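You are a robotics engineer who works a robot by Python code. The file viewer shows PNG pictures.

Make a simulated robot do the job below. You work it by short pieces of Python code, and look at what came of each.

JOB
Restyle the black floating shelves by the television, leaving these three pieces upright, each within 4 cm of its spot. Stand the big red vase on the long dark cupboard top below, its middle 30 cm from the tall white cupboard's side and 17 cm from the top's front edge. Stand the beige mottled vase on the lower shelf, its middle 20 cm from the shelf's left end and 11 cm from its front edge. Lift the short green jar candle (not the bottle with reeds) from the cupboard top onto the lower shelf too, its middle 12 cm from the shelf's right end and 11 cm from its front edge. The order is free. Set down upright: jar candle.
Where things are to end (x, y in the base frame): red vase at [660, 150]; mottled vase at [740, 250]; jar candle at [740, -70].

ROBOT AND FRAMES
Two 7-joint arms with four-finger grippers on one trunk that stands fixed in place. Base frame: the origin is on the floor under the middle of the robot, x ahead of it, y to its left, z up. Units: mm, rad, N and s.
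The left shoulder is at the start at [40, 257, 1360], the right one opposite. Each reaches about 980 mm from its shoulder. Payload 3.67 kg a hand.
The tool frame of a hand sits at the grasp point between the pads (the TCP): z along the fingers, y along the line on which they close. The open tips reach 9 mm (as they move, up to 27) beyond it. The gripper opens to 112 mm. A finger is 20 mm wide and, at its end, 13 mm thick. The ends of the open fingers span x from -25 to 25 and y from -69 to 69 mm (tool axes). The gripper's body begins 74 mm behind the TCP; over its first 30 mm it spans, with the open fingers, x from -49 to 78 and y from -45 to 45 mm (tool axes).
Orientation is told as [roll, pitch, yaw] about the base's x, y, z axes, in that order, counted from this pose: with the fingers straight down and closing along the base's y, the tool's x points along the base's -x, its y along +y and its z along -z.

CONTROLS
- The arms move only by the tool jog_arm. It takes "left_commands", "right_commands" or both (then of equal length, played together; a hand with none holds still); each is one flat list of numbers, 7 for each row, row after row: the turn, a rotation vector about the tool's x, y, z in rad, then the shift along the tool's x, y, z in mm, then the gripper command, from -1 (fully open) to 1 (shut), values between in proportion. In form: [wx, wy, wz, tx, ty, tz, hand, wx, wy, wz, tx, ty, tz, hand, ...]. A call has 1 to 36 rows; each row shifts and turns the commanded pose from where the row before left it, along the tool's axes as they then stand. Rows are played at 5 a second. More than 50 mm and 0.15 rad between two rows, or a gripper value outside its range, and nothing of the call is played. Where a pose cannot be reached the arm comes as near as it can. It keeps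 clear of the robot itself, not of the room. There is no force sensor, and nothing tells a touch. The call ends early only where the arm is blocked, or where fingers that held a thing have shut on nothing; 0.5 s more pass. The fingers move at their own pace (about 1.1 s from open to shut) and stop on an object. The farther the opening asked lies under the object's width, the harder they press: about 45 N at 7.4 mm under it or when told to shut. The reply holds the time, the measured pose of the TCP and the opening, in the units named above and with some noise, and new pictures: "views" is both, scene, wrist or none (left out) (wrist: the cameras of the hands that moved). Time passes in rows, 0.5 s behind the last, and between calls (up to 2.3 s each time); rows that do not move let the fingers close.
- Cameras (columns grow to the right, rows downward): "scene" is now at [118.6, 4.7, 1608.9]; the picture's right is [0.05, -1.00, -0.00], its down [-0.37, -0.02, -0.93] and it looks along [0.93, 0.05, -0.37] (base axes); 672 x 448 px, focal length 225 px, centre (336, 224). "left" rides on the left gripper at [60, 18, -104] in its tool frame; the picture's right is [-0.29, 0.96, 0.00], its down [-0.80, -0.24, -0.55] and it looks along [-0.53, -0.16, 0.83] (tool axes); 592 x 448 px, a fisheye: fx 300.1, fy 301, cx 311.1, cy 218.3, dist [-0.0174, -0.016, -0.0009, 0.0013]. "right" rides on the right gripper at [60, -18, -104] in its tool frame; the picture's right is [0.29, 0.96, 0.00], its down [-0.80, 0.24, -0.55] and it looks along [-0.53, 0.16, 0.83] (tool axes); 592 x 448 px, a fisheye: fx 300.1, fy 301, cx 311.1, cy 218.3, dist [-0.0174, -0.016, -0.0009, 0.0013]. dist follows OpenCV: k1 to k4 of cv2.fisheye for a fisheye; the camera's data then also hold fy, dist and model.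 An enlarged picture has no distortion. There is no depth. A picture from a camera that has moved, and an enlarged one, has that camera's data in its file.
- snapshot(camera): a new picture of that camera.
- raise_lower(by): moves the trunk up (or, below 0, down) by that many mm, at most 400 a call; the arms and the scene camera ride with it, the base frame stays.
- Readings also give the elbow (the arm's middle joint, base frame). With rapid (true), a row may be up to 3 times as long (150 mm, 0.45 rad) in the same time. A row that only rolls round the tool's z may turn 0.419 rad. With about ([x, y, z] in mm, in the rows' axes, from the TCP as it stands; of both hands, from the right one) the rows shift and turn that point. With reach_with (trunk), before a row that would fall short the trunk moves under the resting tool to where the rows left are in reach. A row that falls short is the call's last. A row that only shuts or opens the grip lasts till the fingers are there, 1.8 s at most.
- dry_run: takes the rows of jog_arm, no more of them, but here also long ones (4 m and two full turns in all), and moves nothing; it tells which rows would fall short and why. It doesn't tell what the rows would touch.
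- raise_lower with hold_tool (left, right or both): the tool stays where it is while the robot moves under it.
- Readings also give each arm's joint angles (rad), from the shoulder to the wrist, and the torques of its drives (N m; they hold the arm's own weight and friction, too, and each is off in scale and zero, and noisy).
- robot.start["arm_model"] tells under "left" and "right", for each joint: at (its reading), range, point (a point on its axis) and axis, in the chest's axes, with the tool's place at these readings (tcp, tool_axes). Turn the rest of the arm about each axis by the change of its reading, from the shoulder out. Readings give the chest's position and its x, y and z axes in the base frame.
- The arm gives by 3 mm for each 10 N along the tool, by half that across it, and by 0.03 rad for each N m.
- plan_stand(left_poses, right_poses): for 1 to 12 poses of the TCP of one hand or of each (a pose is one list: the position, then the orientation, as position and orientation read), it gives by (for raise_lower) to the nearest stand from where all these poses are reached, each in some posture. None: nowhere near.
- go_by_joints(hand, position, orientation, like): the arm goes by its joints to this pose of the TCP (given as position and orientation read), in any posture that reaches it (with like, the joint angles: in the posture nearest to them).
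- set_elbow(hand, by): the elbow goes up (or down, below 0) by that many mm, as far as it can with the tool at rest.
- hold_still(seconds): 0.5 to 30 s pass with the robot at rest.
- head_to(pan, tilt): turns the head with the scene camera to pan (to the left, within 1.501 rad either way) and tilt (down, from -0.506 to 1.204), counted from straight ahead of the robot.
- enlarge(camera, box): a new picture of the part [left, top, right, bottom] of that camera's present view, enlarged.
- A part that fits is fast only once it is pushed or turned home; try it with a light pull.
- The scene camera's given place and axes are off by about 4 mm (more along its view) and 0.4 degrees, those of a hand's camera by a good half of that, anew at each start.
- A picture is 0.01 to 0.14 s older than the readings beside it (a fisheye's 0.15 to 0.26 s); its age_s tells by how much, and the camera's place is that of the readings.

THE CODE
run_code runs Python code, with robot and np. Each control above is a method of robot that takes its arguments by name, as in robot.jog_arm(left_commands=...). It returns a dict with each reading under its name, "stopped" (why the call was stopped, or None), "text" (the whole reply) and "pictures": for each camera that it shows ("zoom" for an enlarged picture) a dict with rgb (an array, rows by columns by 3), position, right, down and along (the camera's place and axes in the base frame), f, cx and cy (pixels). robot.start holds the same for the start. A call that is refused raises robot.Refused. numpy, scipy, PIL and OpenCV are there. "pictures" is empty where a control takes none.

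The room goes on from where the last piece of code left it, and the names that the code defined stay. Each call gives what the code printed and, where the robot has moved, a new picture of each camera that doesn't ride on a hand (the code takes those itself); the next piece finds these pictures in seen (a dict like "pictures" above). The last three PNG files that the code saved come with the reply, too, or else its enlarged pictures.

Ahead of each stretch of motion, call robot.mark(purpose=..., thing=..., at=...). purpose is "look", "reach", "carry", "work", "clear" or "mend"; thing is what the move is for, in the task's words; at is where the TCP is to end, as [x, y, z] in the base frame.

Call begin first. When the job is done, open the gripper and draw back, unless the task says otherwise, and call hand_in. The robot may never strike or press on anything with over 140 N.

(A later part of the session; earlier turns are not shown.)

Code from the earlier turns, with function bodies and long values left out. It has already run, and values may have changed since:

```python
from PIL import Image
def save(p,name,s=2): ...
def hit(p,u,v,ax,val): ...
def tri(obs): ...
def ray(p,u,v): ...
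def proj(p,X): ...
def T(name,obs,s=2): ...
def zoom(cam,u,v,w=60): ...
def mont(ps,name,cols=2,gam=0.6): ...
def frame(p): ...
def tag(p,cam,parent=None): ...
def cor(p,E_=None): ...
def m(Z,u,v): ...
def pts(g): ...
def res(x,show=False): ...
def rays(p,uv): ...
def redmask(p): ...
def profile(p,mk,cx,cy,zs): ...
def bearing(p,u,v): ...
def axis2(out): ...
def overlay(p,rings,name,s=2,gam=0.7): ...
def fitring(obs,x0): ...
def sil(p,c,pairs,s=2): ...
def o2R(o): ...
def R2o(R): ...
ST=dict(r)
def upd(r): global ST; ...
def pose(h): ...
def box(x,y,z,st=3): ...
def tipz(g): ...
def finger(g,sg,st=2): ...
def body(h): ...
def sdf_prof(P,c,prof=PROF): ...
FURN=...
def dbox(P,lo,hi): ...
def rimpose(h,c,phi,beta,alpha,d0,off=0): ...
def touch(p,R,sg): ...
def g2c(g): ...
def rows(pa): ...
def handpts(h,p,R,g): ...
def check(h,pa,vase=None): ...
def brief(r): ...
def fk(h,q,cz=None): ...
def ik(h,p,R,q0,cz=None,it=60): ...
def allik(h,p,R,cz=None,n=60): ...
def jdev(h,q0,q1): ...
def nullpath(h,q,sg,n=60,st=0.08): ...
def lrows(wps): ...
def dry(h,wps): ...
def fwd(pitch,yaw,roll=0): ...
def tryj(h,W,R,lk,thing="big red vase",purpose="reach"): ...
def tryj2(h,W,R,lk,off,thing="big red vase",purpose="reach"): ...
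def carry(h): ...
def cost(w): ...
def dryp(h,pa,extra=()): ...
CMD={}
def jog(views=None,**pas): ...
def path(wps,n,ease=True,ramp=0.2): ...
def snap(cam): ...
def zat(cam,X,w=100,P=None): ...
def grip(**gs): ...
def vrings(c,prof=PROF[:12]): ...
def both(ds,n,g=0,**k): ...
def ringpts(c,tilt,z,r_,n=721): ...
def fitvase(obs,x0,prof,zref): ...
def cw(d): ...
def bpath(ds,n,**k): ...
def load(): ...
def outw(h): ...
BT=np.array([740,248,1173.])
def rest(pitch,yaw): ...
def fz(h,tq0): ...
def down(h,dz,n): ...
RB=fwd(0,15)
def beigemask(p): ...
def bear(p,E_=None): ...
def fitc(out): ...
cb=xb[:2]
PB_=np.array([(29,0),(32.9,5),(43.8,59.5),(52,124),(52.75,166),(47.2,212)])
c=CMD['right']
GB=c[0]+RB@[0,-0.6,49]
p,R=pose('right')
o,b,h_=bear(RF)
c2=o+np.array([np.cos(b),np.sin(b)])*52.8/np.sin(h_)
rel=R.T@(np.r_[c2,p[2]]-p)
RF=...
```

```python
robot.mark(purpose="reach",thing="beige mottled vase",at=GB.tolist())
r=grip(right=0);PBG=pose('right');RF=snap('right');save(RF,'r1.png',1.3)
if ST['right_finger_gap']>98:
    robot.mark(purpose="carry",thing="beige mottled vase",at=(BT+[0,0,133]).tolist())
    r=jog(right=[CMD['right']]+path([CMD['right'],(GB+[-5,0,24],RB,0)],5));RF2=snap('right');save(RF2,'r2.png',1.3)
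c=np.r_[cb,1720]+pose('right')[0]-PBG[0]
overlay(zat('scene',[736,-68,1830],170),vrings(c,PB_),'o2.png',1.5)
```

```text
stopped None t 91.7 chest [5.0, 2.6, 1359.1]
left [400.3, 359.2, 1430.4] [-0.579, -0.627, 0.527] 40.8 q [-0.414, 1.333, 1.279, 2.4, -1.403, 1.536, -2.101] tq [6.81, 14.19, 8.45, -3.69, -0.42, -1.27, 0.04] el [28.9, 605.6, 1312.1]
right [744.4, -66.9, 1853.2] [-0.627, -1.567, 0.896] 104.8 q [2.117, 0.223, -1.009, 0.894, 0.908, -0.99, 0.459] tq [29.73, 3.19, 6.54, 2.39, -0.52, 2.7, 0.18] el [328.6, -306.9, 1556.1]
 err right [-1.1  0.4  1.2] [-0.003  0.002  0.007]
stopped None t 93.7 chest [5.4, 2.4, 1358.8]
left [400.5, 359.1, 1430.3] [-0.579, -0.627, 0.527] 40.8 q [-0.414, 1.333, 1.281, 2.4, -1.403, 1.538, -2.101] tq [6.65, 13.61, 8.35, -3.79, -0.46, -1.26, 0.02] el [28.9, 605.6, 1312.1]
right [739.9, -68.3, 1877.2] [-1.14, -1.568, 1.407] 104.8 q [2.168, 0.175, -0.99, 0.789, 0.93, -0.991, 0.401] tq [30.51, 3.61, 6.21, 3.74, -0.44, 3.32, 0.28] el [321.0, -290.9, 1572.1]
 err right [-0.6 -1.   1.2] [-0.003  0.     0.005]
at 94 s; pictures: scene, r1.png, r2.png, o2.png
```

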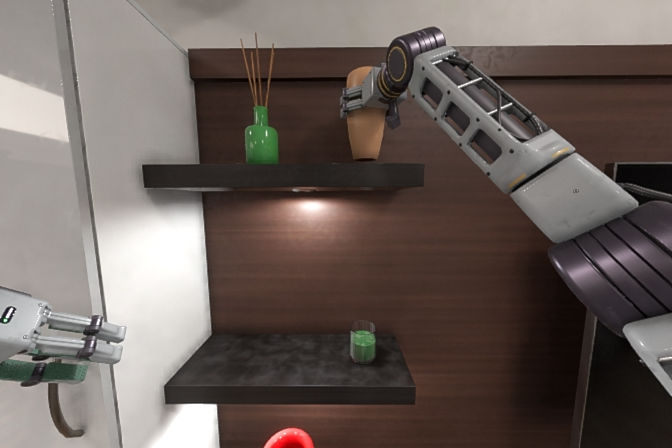

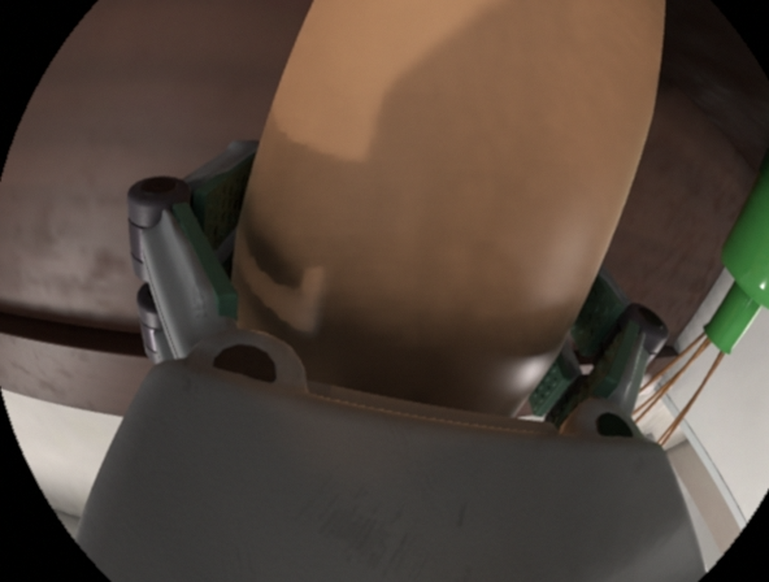

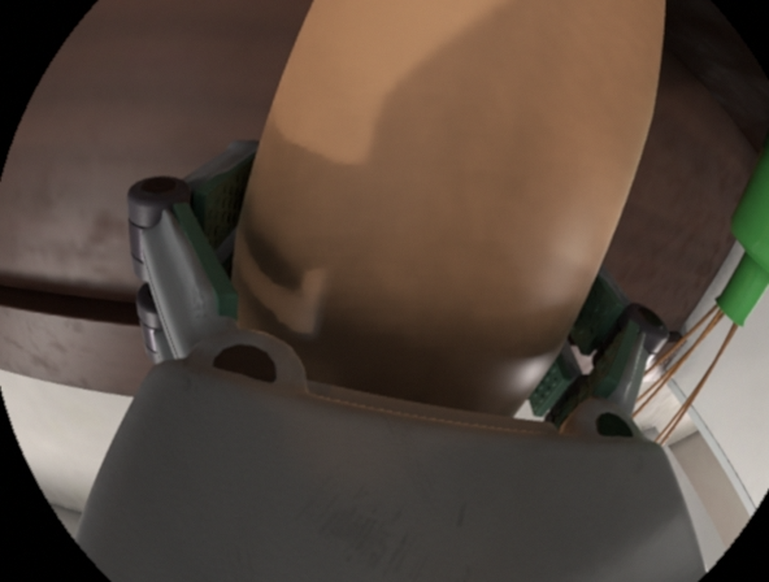

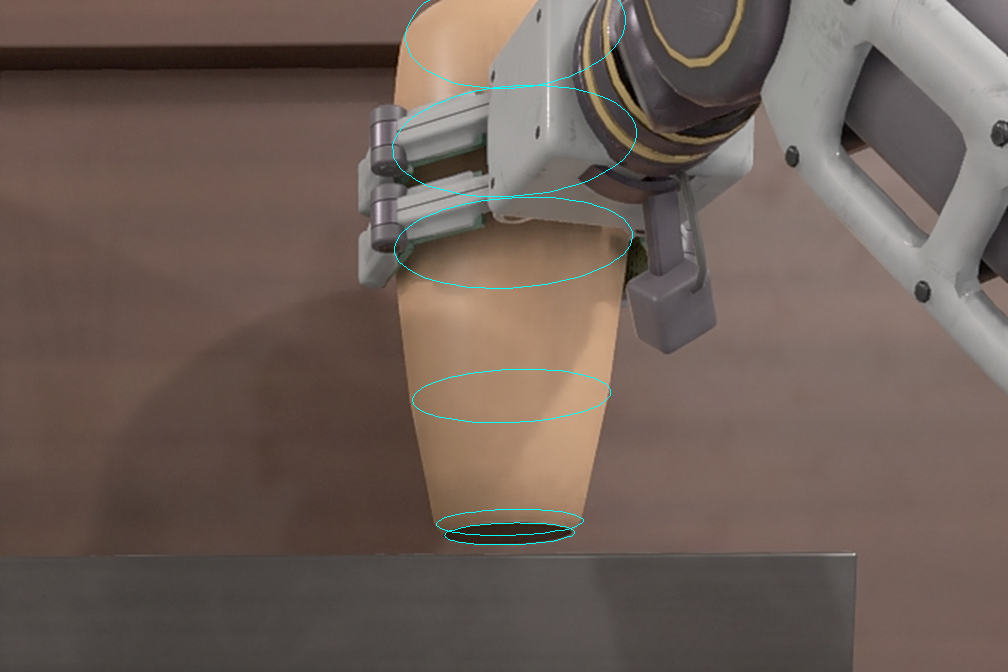

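```python
RB2=fwd(0,30);rel=RB.T@(np.r_[cb,1720]-PBG[0]);GT=BT-RB2@rel;print(rel,GT)
pa=path([CMD['right'],(np.array([590,-50,1878.]),RB,0),(np.array([545,-5,1790.]),fwd(0,18),0),(np.array([545,90,1560.]),fwd(0,24),0),(np.array([650,195,1395.]),RB2,0),(GT+[-12,-7,35],RB2,0),(GT+[0,0,7],RB2,0)],27,ramp=0.17)
check('right',pa);LH=handpts('left',*pose('left'),40)
from scipy.spatial import cKDTree
tree=cKDTree(LH)
def vp(w): return np.vstack([ringpts(w[0]+w[1]@rel,[0,0],z,np.interp(z,PB_[:,1],PB_[:,0]),24) for z in np.linspace(0,212,15)])
cl=[round(min(dbox(vp(w),*b).min() for b in FURN.values())) for w in pa];cl2=min(tree.query(np.vstack([vp(w),handpts('right',*w[:2],105)]))[0].min() for w in pa);print(cl,cl2)
tx=robot.dry_run(right_commands=rows(pa+[(GT-[0,0,5],RB2,0)]))['text'];print(tx)
if 'fall short' not in tx and min(cl[:-3])>18 and cl2>60:
    robot.mark(purpose="carry",thing="beige mottled vase",at=GT.tolist())
    r=jog(right=pa)
    p,R=pose('right');c=p+R@rel;print(c)
    save(snap('right'),'r2.png',1.3);overlay(zat('scene',BT+[0,0,100],200),vrings(c,PB_),'o2.png',1.5);overlay(zat('left',BT+[0,0,100],200),vrings(c,PB_),'o3.png',1.5)
```

```text
[133.2     1.234  -8.017] [ 747.56  250.94 1306.2 ]
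right {'upper': 54, 'lower': 50, 'top': 594, 'white': 168, 'wall': 69, 'tv': 593, 'handle': 275}
[23, 23, 23, 24, 24, 25, 34, 43, 49, 48, 43, 41, 40, 40, 44, 49, 67, 88, 112, 138, 121, 97, 76, 61, 46, 29, 14, 7] 161.89465832527523
every row is in reach
stopped None t 100.2 chest [5.4, 3.9, 1357.7]
left [400.6, 359.3, 1430.2] [-0.579, -0.627, 0.527] 40.8 q [-0.412, 1.337, 1.281, 2.4, -1.401, 1.538, -2.098] tq [6.41, 14.07, 8.35, -3.89, -0.45, -1.27, 0.01] el [28.1, 608.7, 1307.6]
right [746.2, 248.5, 1314.8] [-1.082, -1.57, 1.61] 104.8 q [1.445, 0.03, -1.513, 1.274, -0.126, -0.712, 1.55] tq [34.17, -1.49, 12.22, 4.3, -1.06, -0.01, 0.21] el [389.1, -234.7, 1318.4]
 err right [-1.4 -2.4  1.6] [-0.001 -0.     0.004]
[ 738.657  245.42  1181.602]
at 100 s; pictures: scene, r2.png, o2.png, o3.png
```

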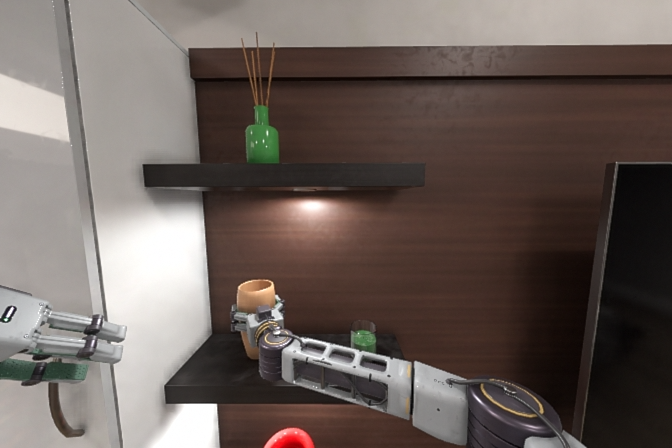

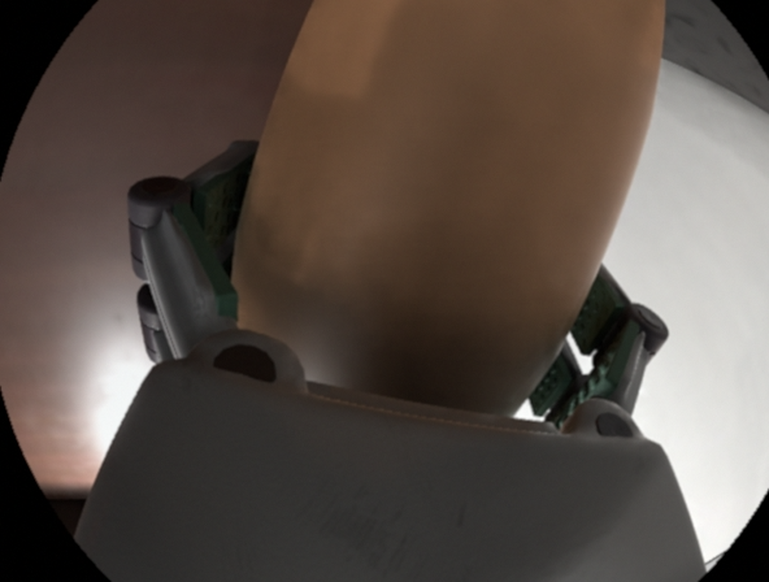

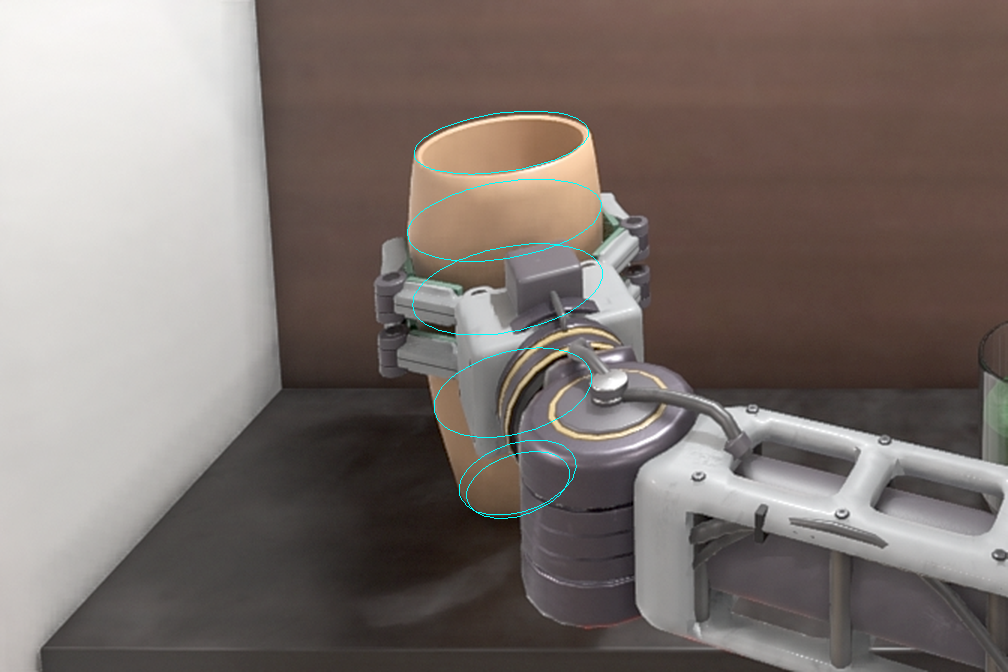

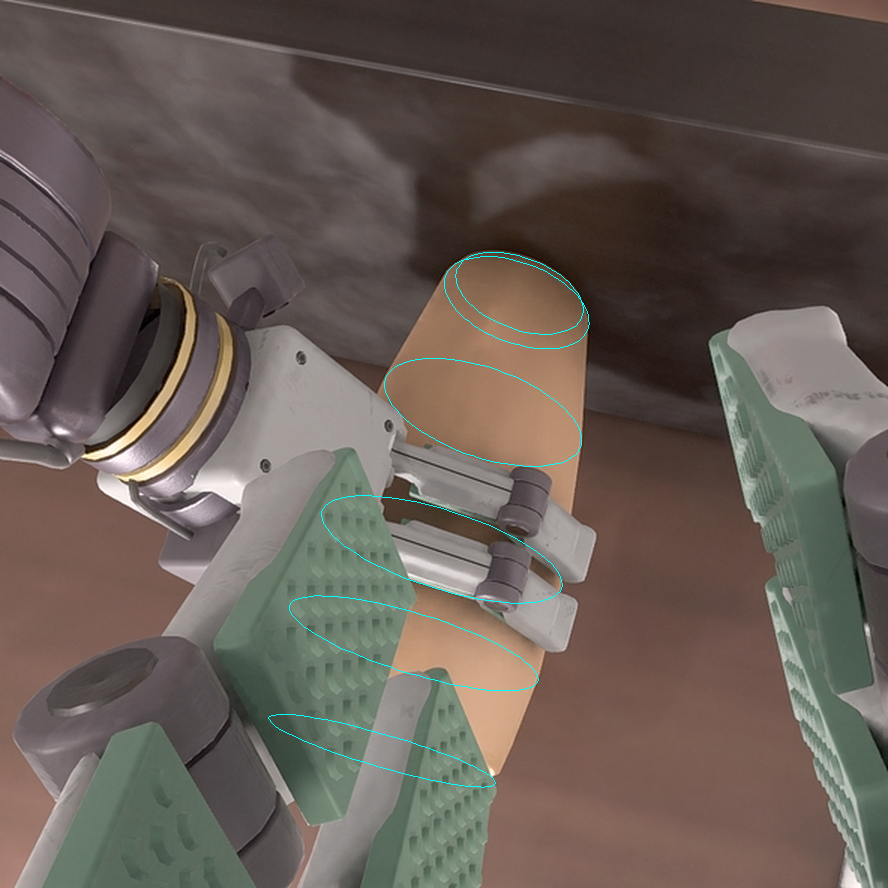

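```python
tq0=np.array(ST['right_joint torques']);c=CMD['right']
r=jog(right=path([c,(c[0]+[1,2,-4],RB2,0),(c[0]+[1,2,-10],RB2,0)],4))
for i in range(3):
    if fz('right',tq0)>4.5: break
    down('right',2,1)
p,R=pose('right');c=p+R@rel;print(c);overlay(zat('left',BT+[0,0,60],130),vrings(c,PB_),'o3.png',1.5)
```

```text
stopped None t 101.3 chest [5.1, 3.9, 1357.7]
left [400.3, 359.2, 1430.4] [-0.579, -0.627, 0.527] 40.8 q [-0.412, 1.337, 1.281, 2.402, -1.4, 1.538, -2.096] tq [6.5, 14.21, 8.23, -3.96, -0.49, -1.29, 0.01] el [28.1, 608.7, 1307.6]
right [747.4, 249.8, 1305.4] [-1.784, -1.567, 2.309] 104.8 q [1.426, 0.021, -1.511, 1.26, -0.154, -0.707, 1.562] tq [32.36, -2.5, 11.7, 3.73, -0.92, 0.11, 0.3] el [385.5, -232.8, 1310.3]
 err right [-1.2 -3.1  2.2] [-0.003 -0.003  0.001]
  support N: wrist 1.0 shoulder 2.6
stopped None t 101.7 chest [4.6, 4.1, 1359.3]
left [399.8, 359.0, 1430.6] [-0.579, -0.627, 0.527] 40.8 q [-0.412, 1.337, 1.281, 2.4, -1.401, 1.538, -2.098] tq [6.07, 14.37, 8.0, -4.18, -0.54, -1.4, -0.02] el [28.1, 608.7, 1307.6]
right [747.3, 249.9, 1305.4] [-1.791, -1.568, 2.317] 104.8 q [1.426, 0.017, -1.511, 1.257, -0.154, -0.705, 1.56] tq [29.09, -3.06, 10.1, 2.78, -0.4, 0.32, 0.3] el [389.4, -232.2, 1308.7]
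 err right [-1.3 -3.   4.2] [-0.002 -0.002  0.002]
  support N: wrist 4.6 shoulder 7.2
[ 740.     246.668 1172.192]
at 102 s; pictures: scene, o3.png
```

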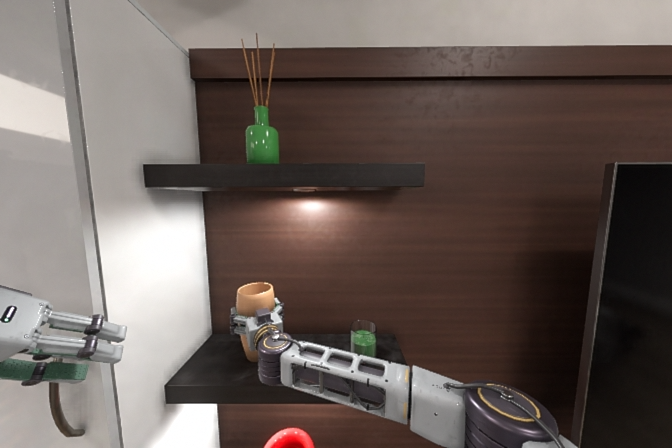

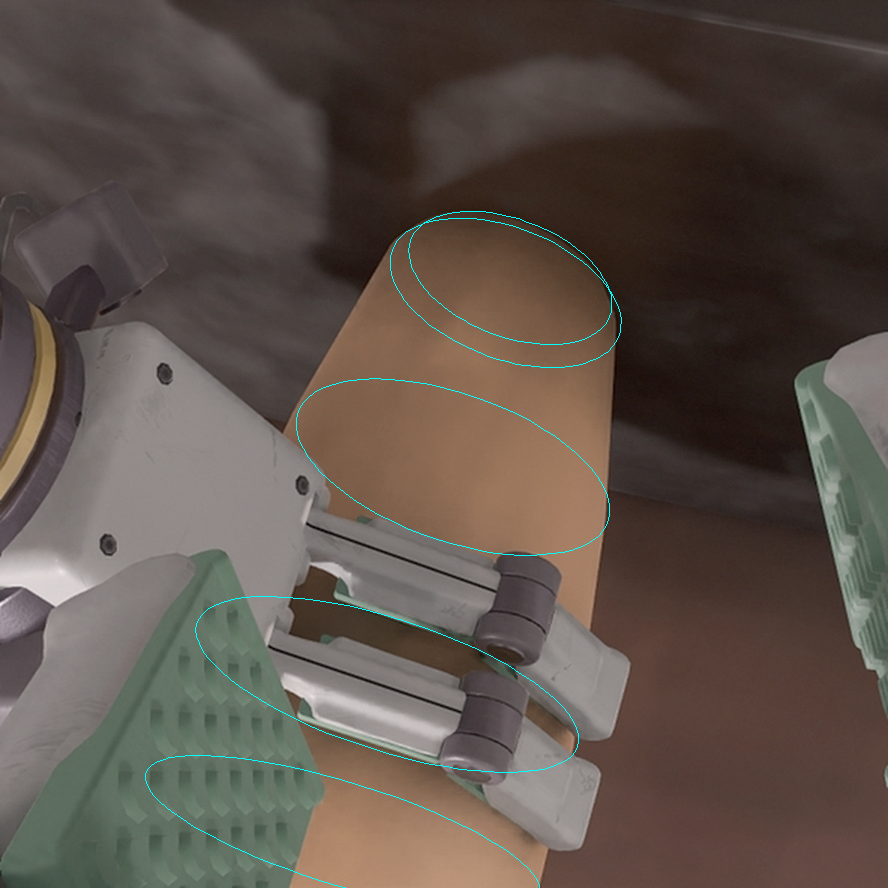

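```python
pb=pose('right')[0];END=np.array([520,-60,1380.])
robot.mark(purpose="clear",thing="beige mottled vase",at=END.tolist())
r=grip(right=112)
p,R=pose('right');dy=(R.T@(p-pb))[1];print('side shift',dy)
if abs(dy)<2 and ST['right_finger_gap']>110:
    pa=path([(p,R,112),(p-R[:,2]*40,R,112),(p-R[:,2]*90,R,112),(p-R[:,2]*160+[0,0,10],R,112),(END,R,112)],16,ramp=0.3)
    r=jog(right=pa,left=[(*pose('left'),112)]*len(pa))
    r=robot.head_to(pan=0.1,tilt=0.45);upd(r)
    SF=snap('scene');save(SF,'sf.png')
```

```text
stopped None t 102.3 chest [5.9, 2.6, 1358.3]
left [401.6, 358.7, 1429.5] [-0.579, -0.629, 0.532] 40.8 q [-0.412, 1.339, 1.281, 2.4, -1.401, 1.538, -2.098] tq [7.04, 14.51, 8.59, -3.64, -0.37, -1.2, 0.07] el [28.1, 608.7, 1307.6]
right [748.1, 251.4, 1302.4] [-1.928, -1.566, 2.459] 112.1 q [1.419, 0.016, -1.511, 1.253, -0.164, -0.703, 1.566] tq [30.63, -1.78, 10.54, 3.85, -0.55, -0.04, 0.2] el [388.7, -230.9, 1308.2]
 err right [-0.5 -1.5  1.2] [-0.003 -0.004  0.007]
side shift 0.9018121061411789
stopped None t 106.7 chest [3.7, 1.2, 1356.3]
left [400.7, 358.1, 1432.1] [-0.571, -0.63, 0.525] 111.9 q [-0.41, 1.347, 1.279, 2.391, -1.4, 1.541, -2.1] tq [6.84, 14.46, 8.36, -3.93, -0.46, -1.27, 0.0] el [28.8, 606.6, 1310.2]
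right [518.3, -58.4, 1380.9] [-1.984, -1.568, 2.51] 112.1 q [1.504, 1.119, -1.424, 2.513, 0.11, -0.869, 1.473] tq [18.4, 1.23, 8.74, 0.03, -0.8, 0.28, 0.23] el [223.0, -559.7, 1350.9]
 err right [-1.7  1.6  0.9] [ 0.001  0.001 -0.005]
 err left [-0.9 -0.6  2.6] [ 0.006  0.002 -0.002]
at 108 s; pictures: scene, sf.png
```

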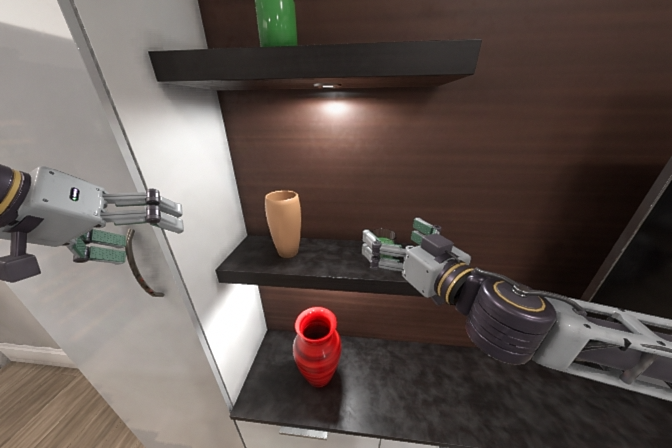

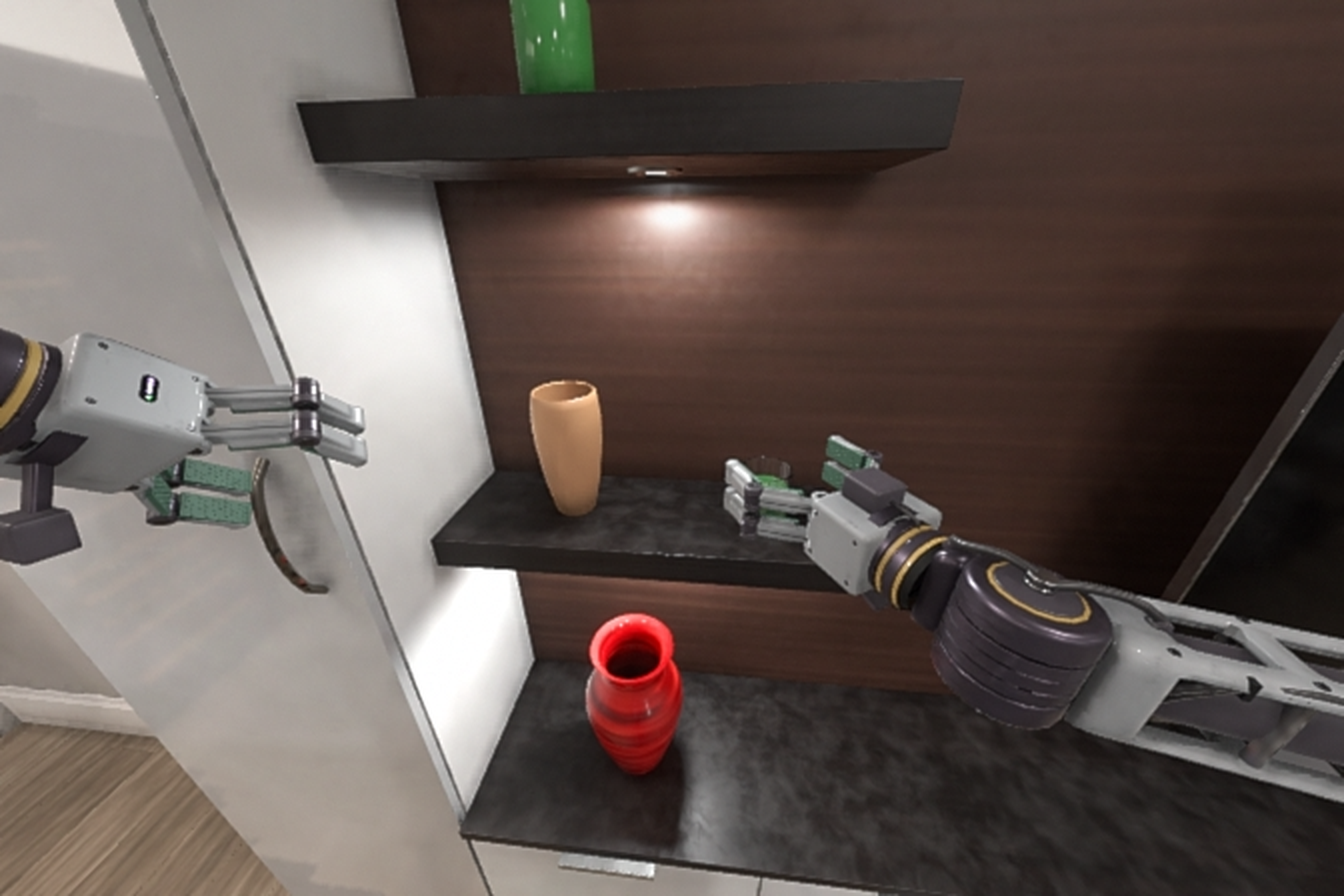

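```python
items=[([660,150,780],vrings([660,150,627])),([740,250,1270],vrings([740,250,1173],PB_)),([740,-70,1220],[(740,-70,1173,39.7),(740,-70,1263.5,39.7)])]
im=Image.new('RGB',(672*3,448+592))
for i,(X,rg) in enumerate(items):
    for j,cam in enumerate(('scene','left')):
        overlay(zat(cam,X,140 if cam=='scene' else 170),rg,'/tmp/t.png',1);im.paste(Image.open('/tmp/t.png'),(672*i,448*j))
im.save('final.png')
```

```text
at 108 s; pictures: t.png
```

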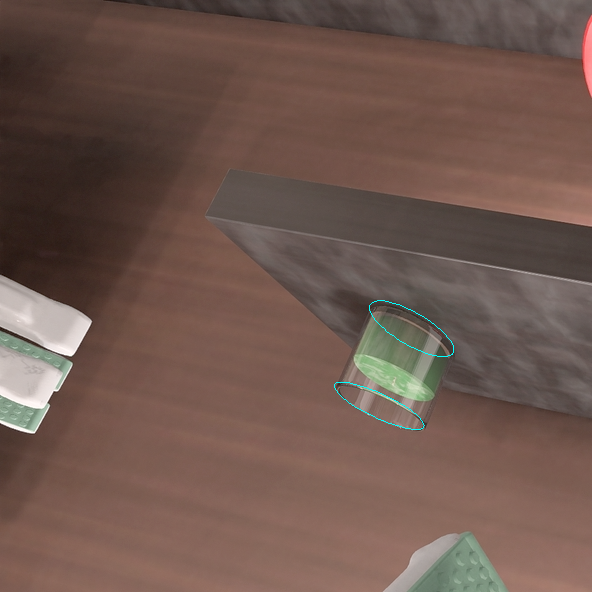

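```python
im.resize((1512,780),Image.LANCZOS).save('final2.png')
```

```text
at 108 s; pictures: final2.png
```

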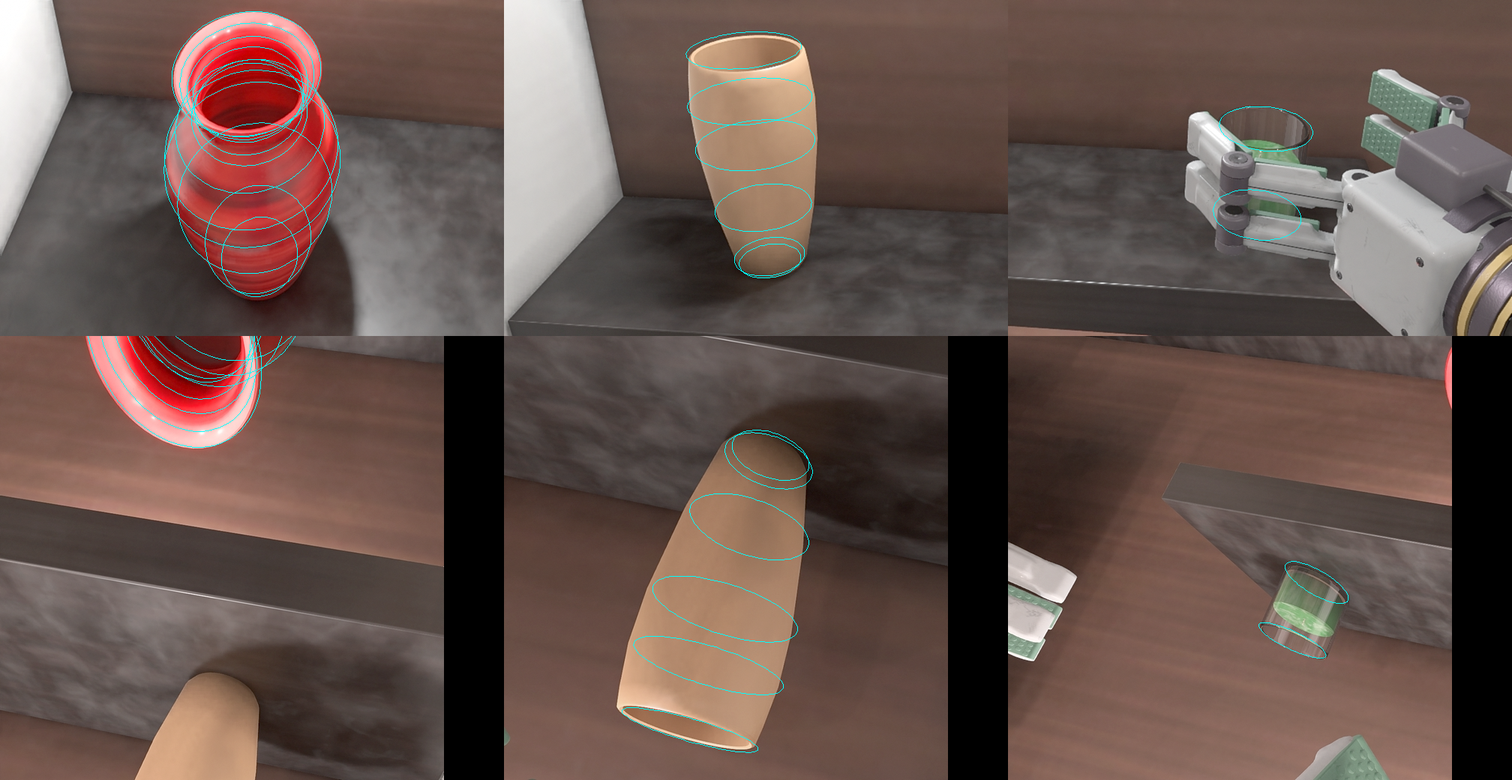

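Request:
hand_in()

```text
Handed in.
```

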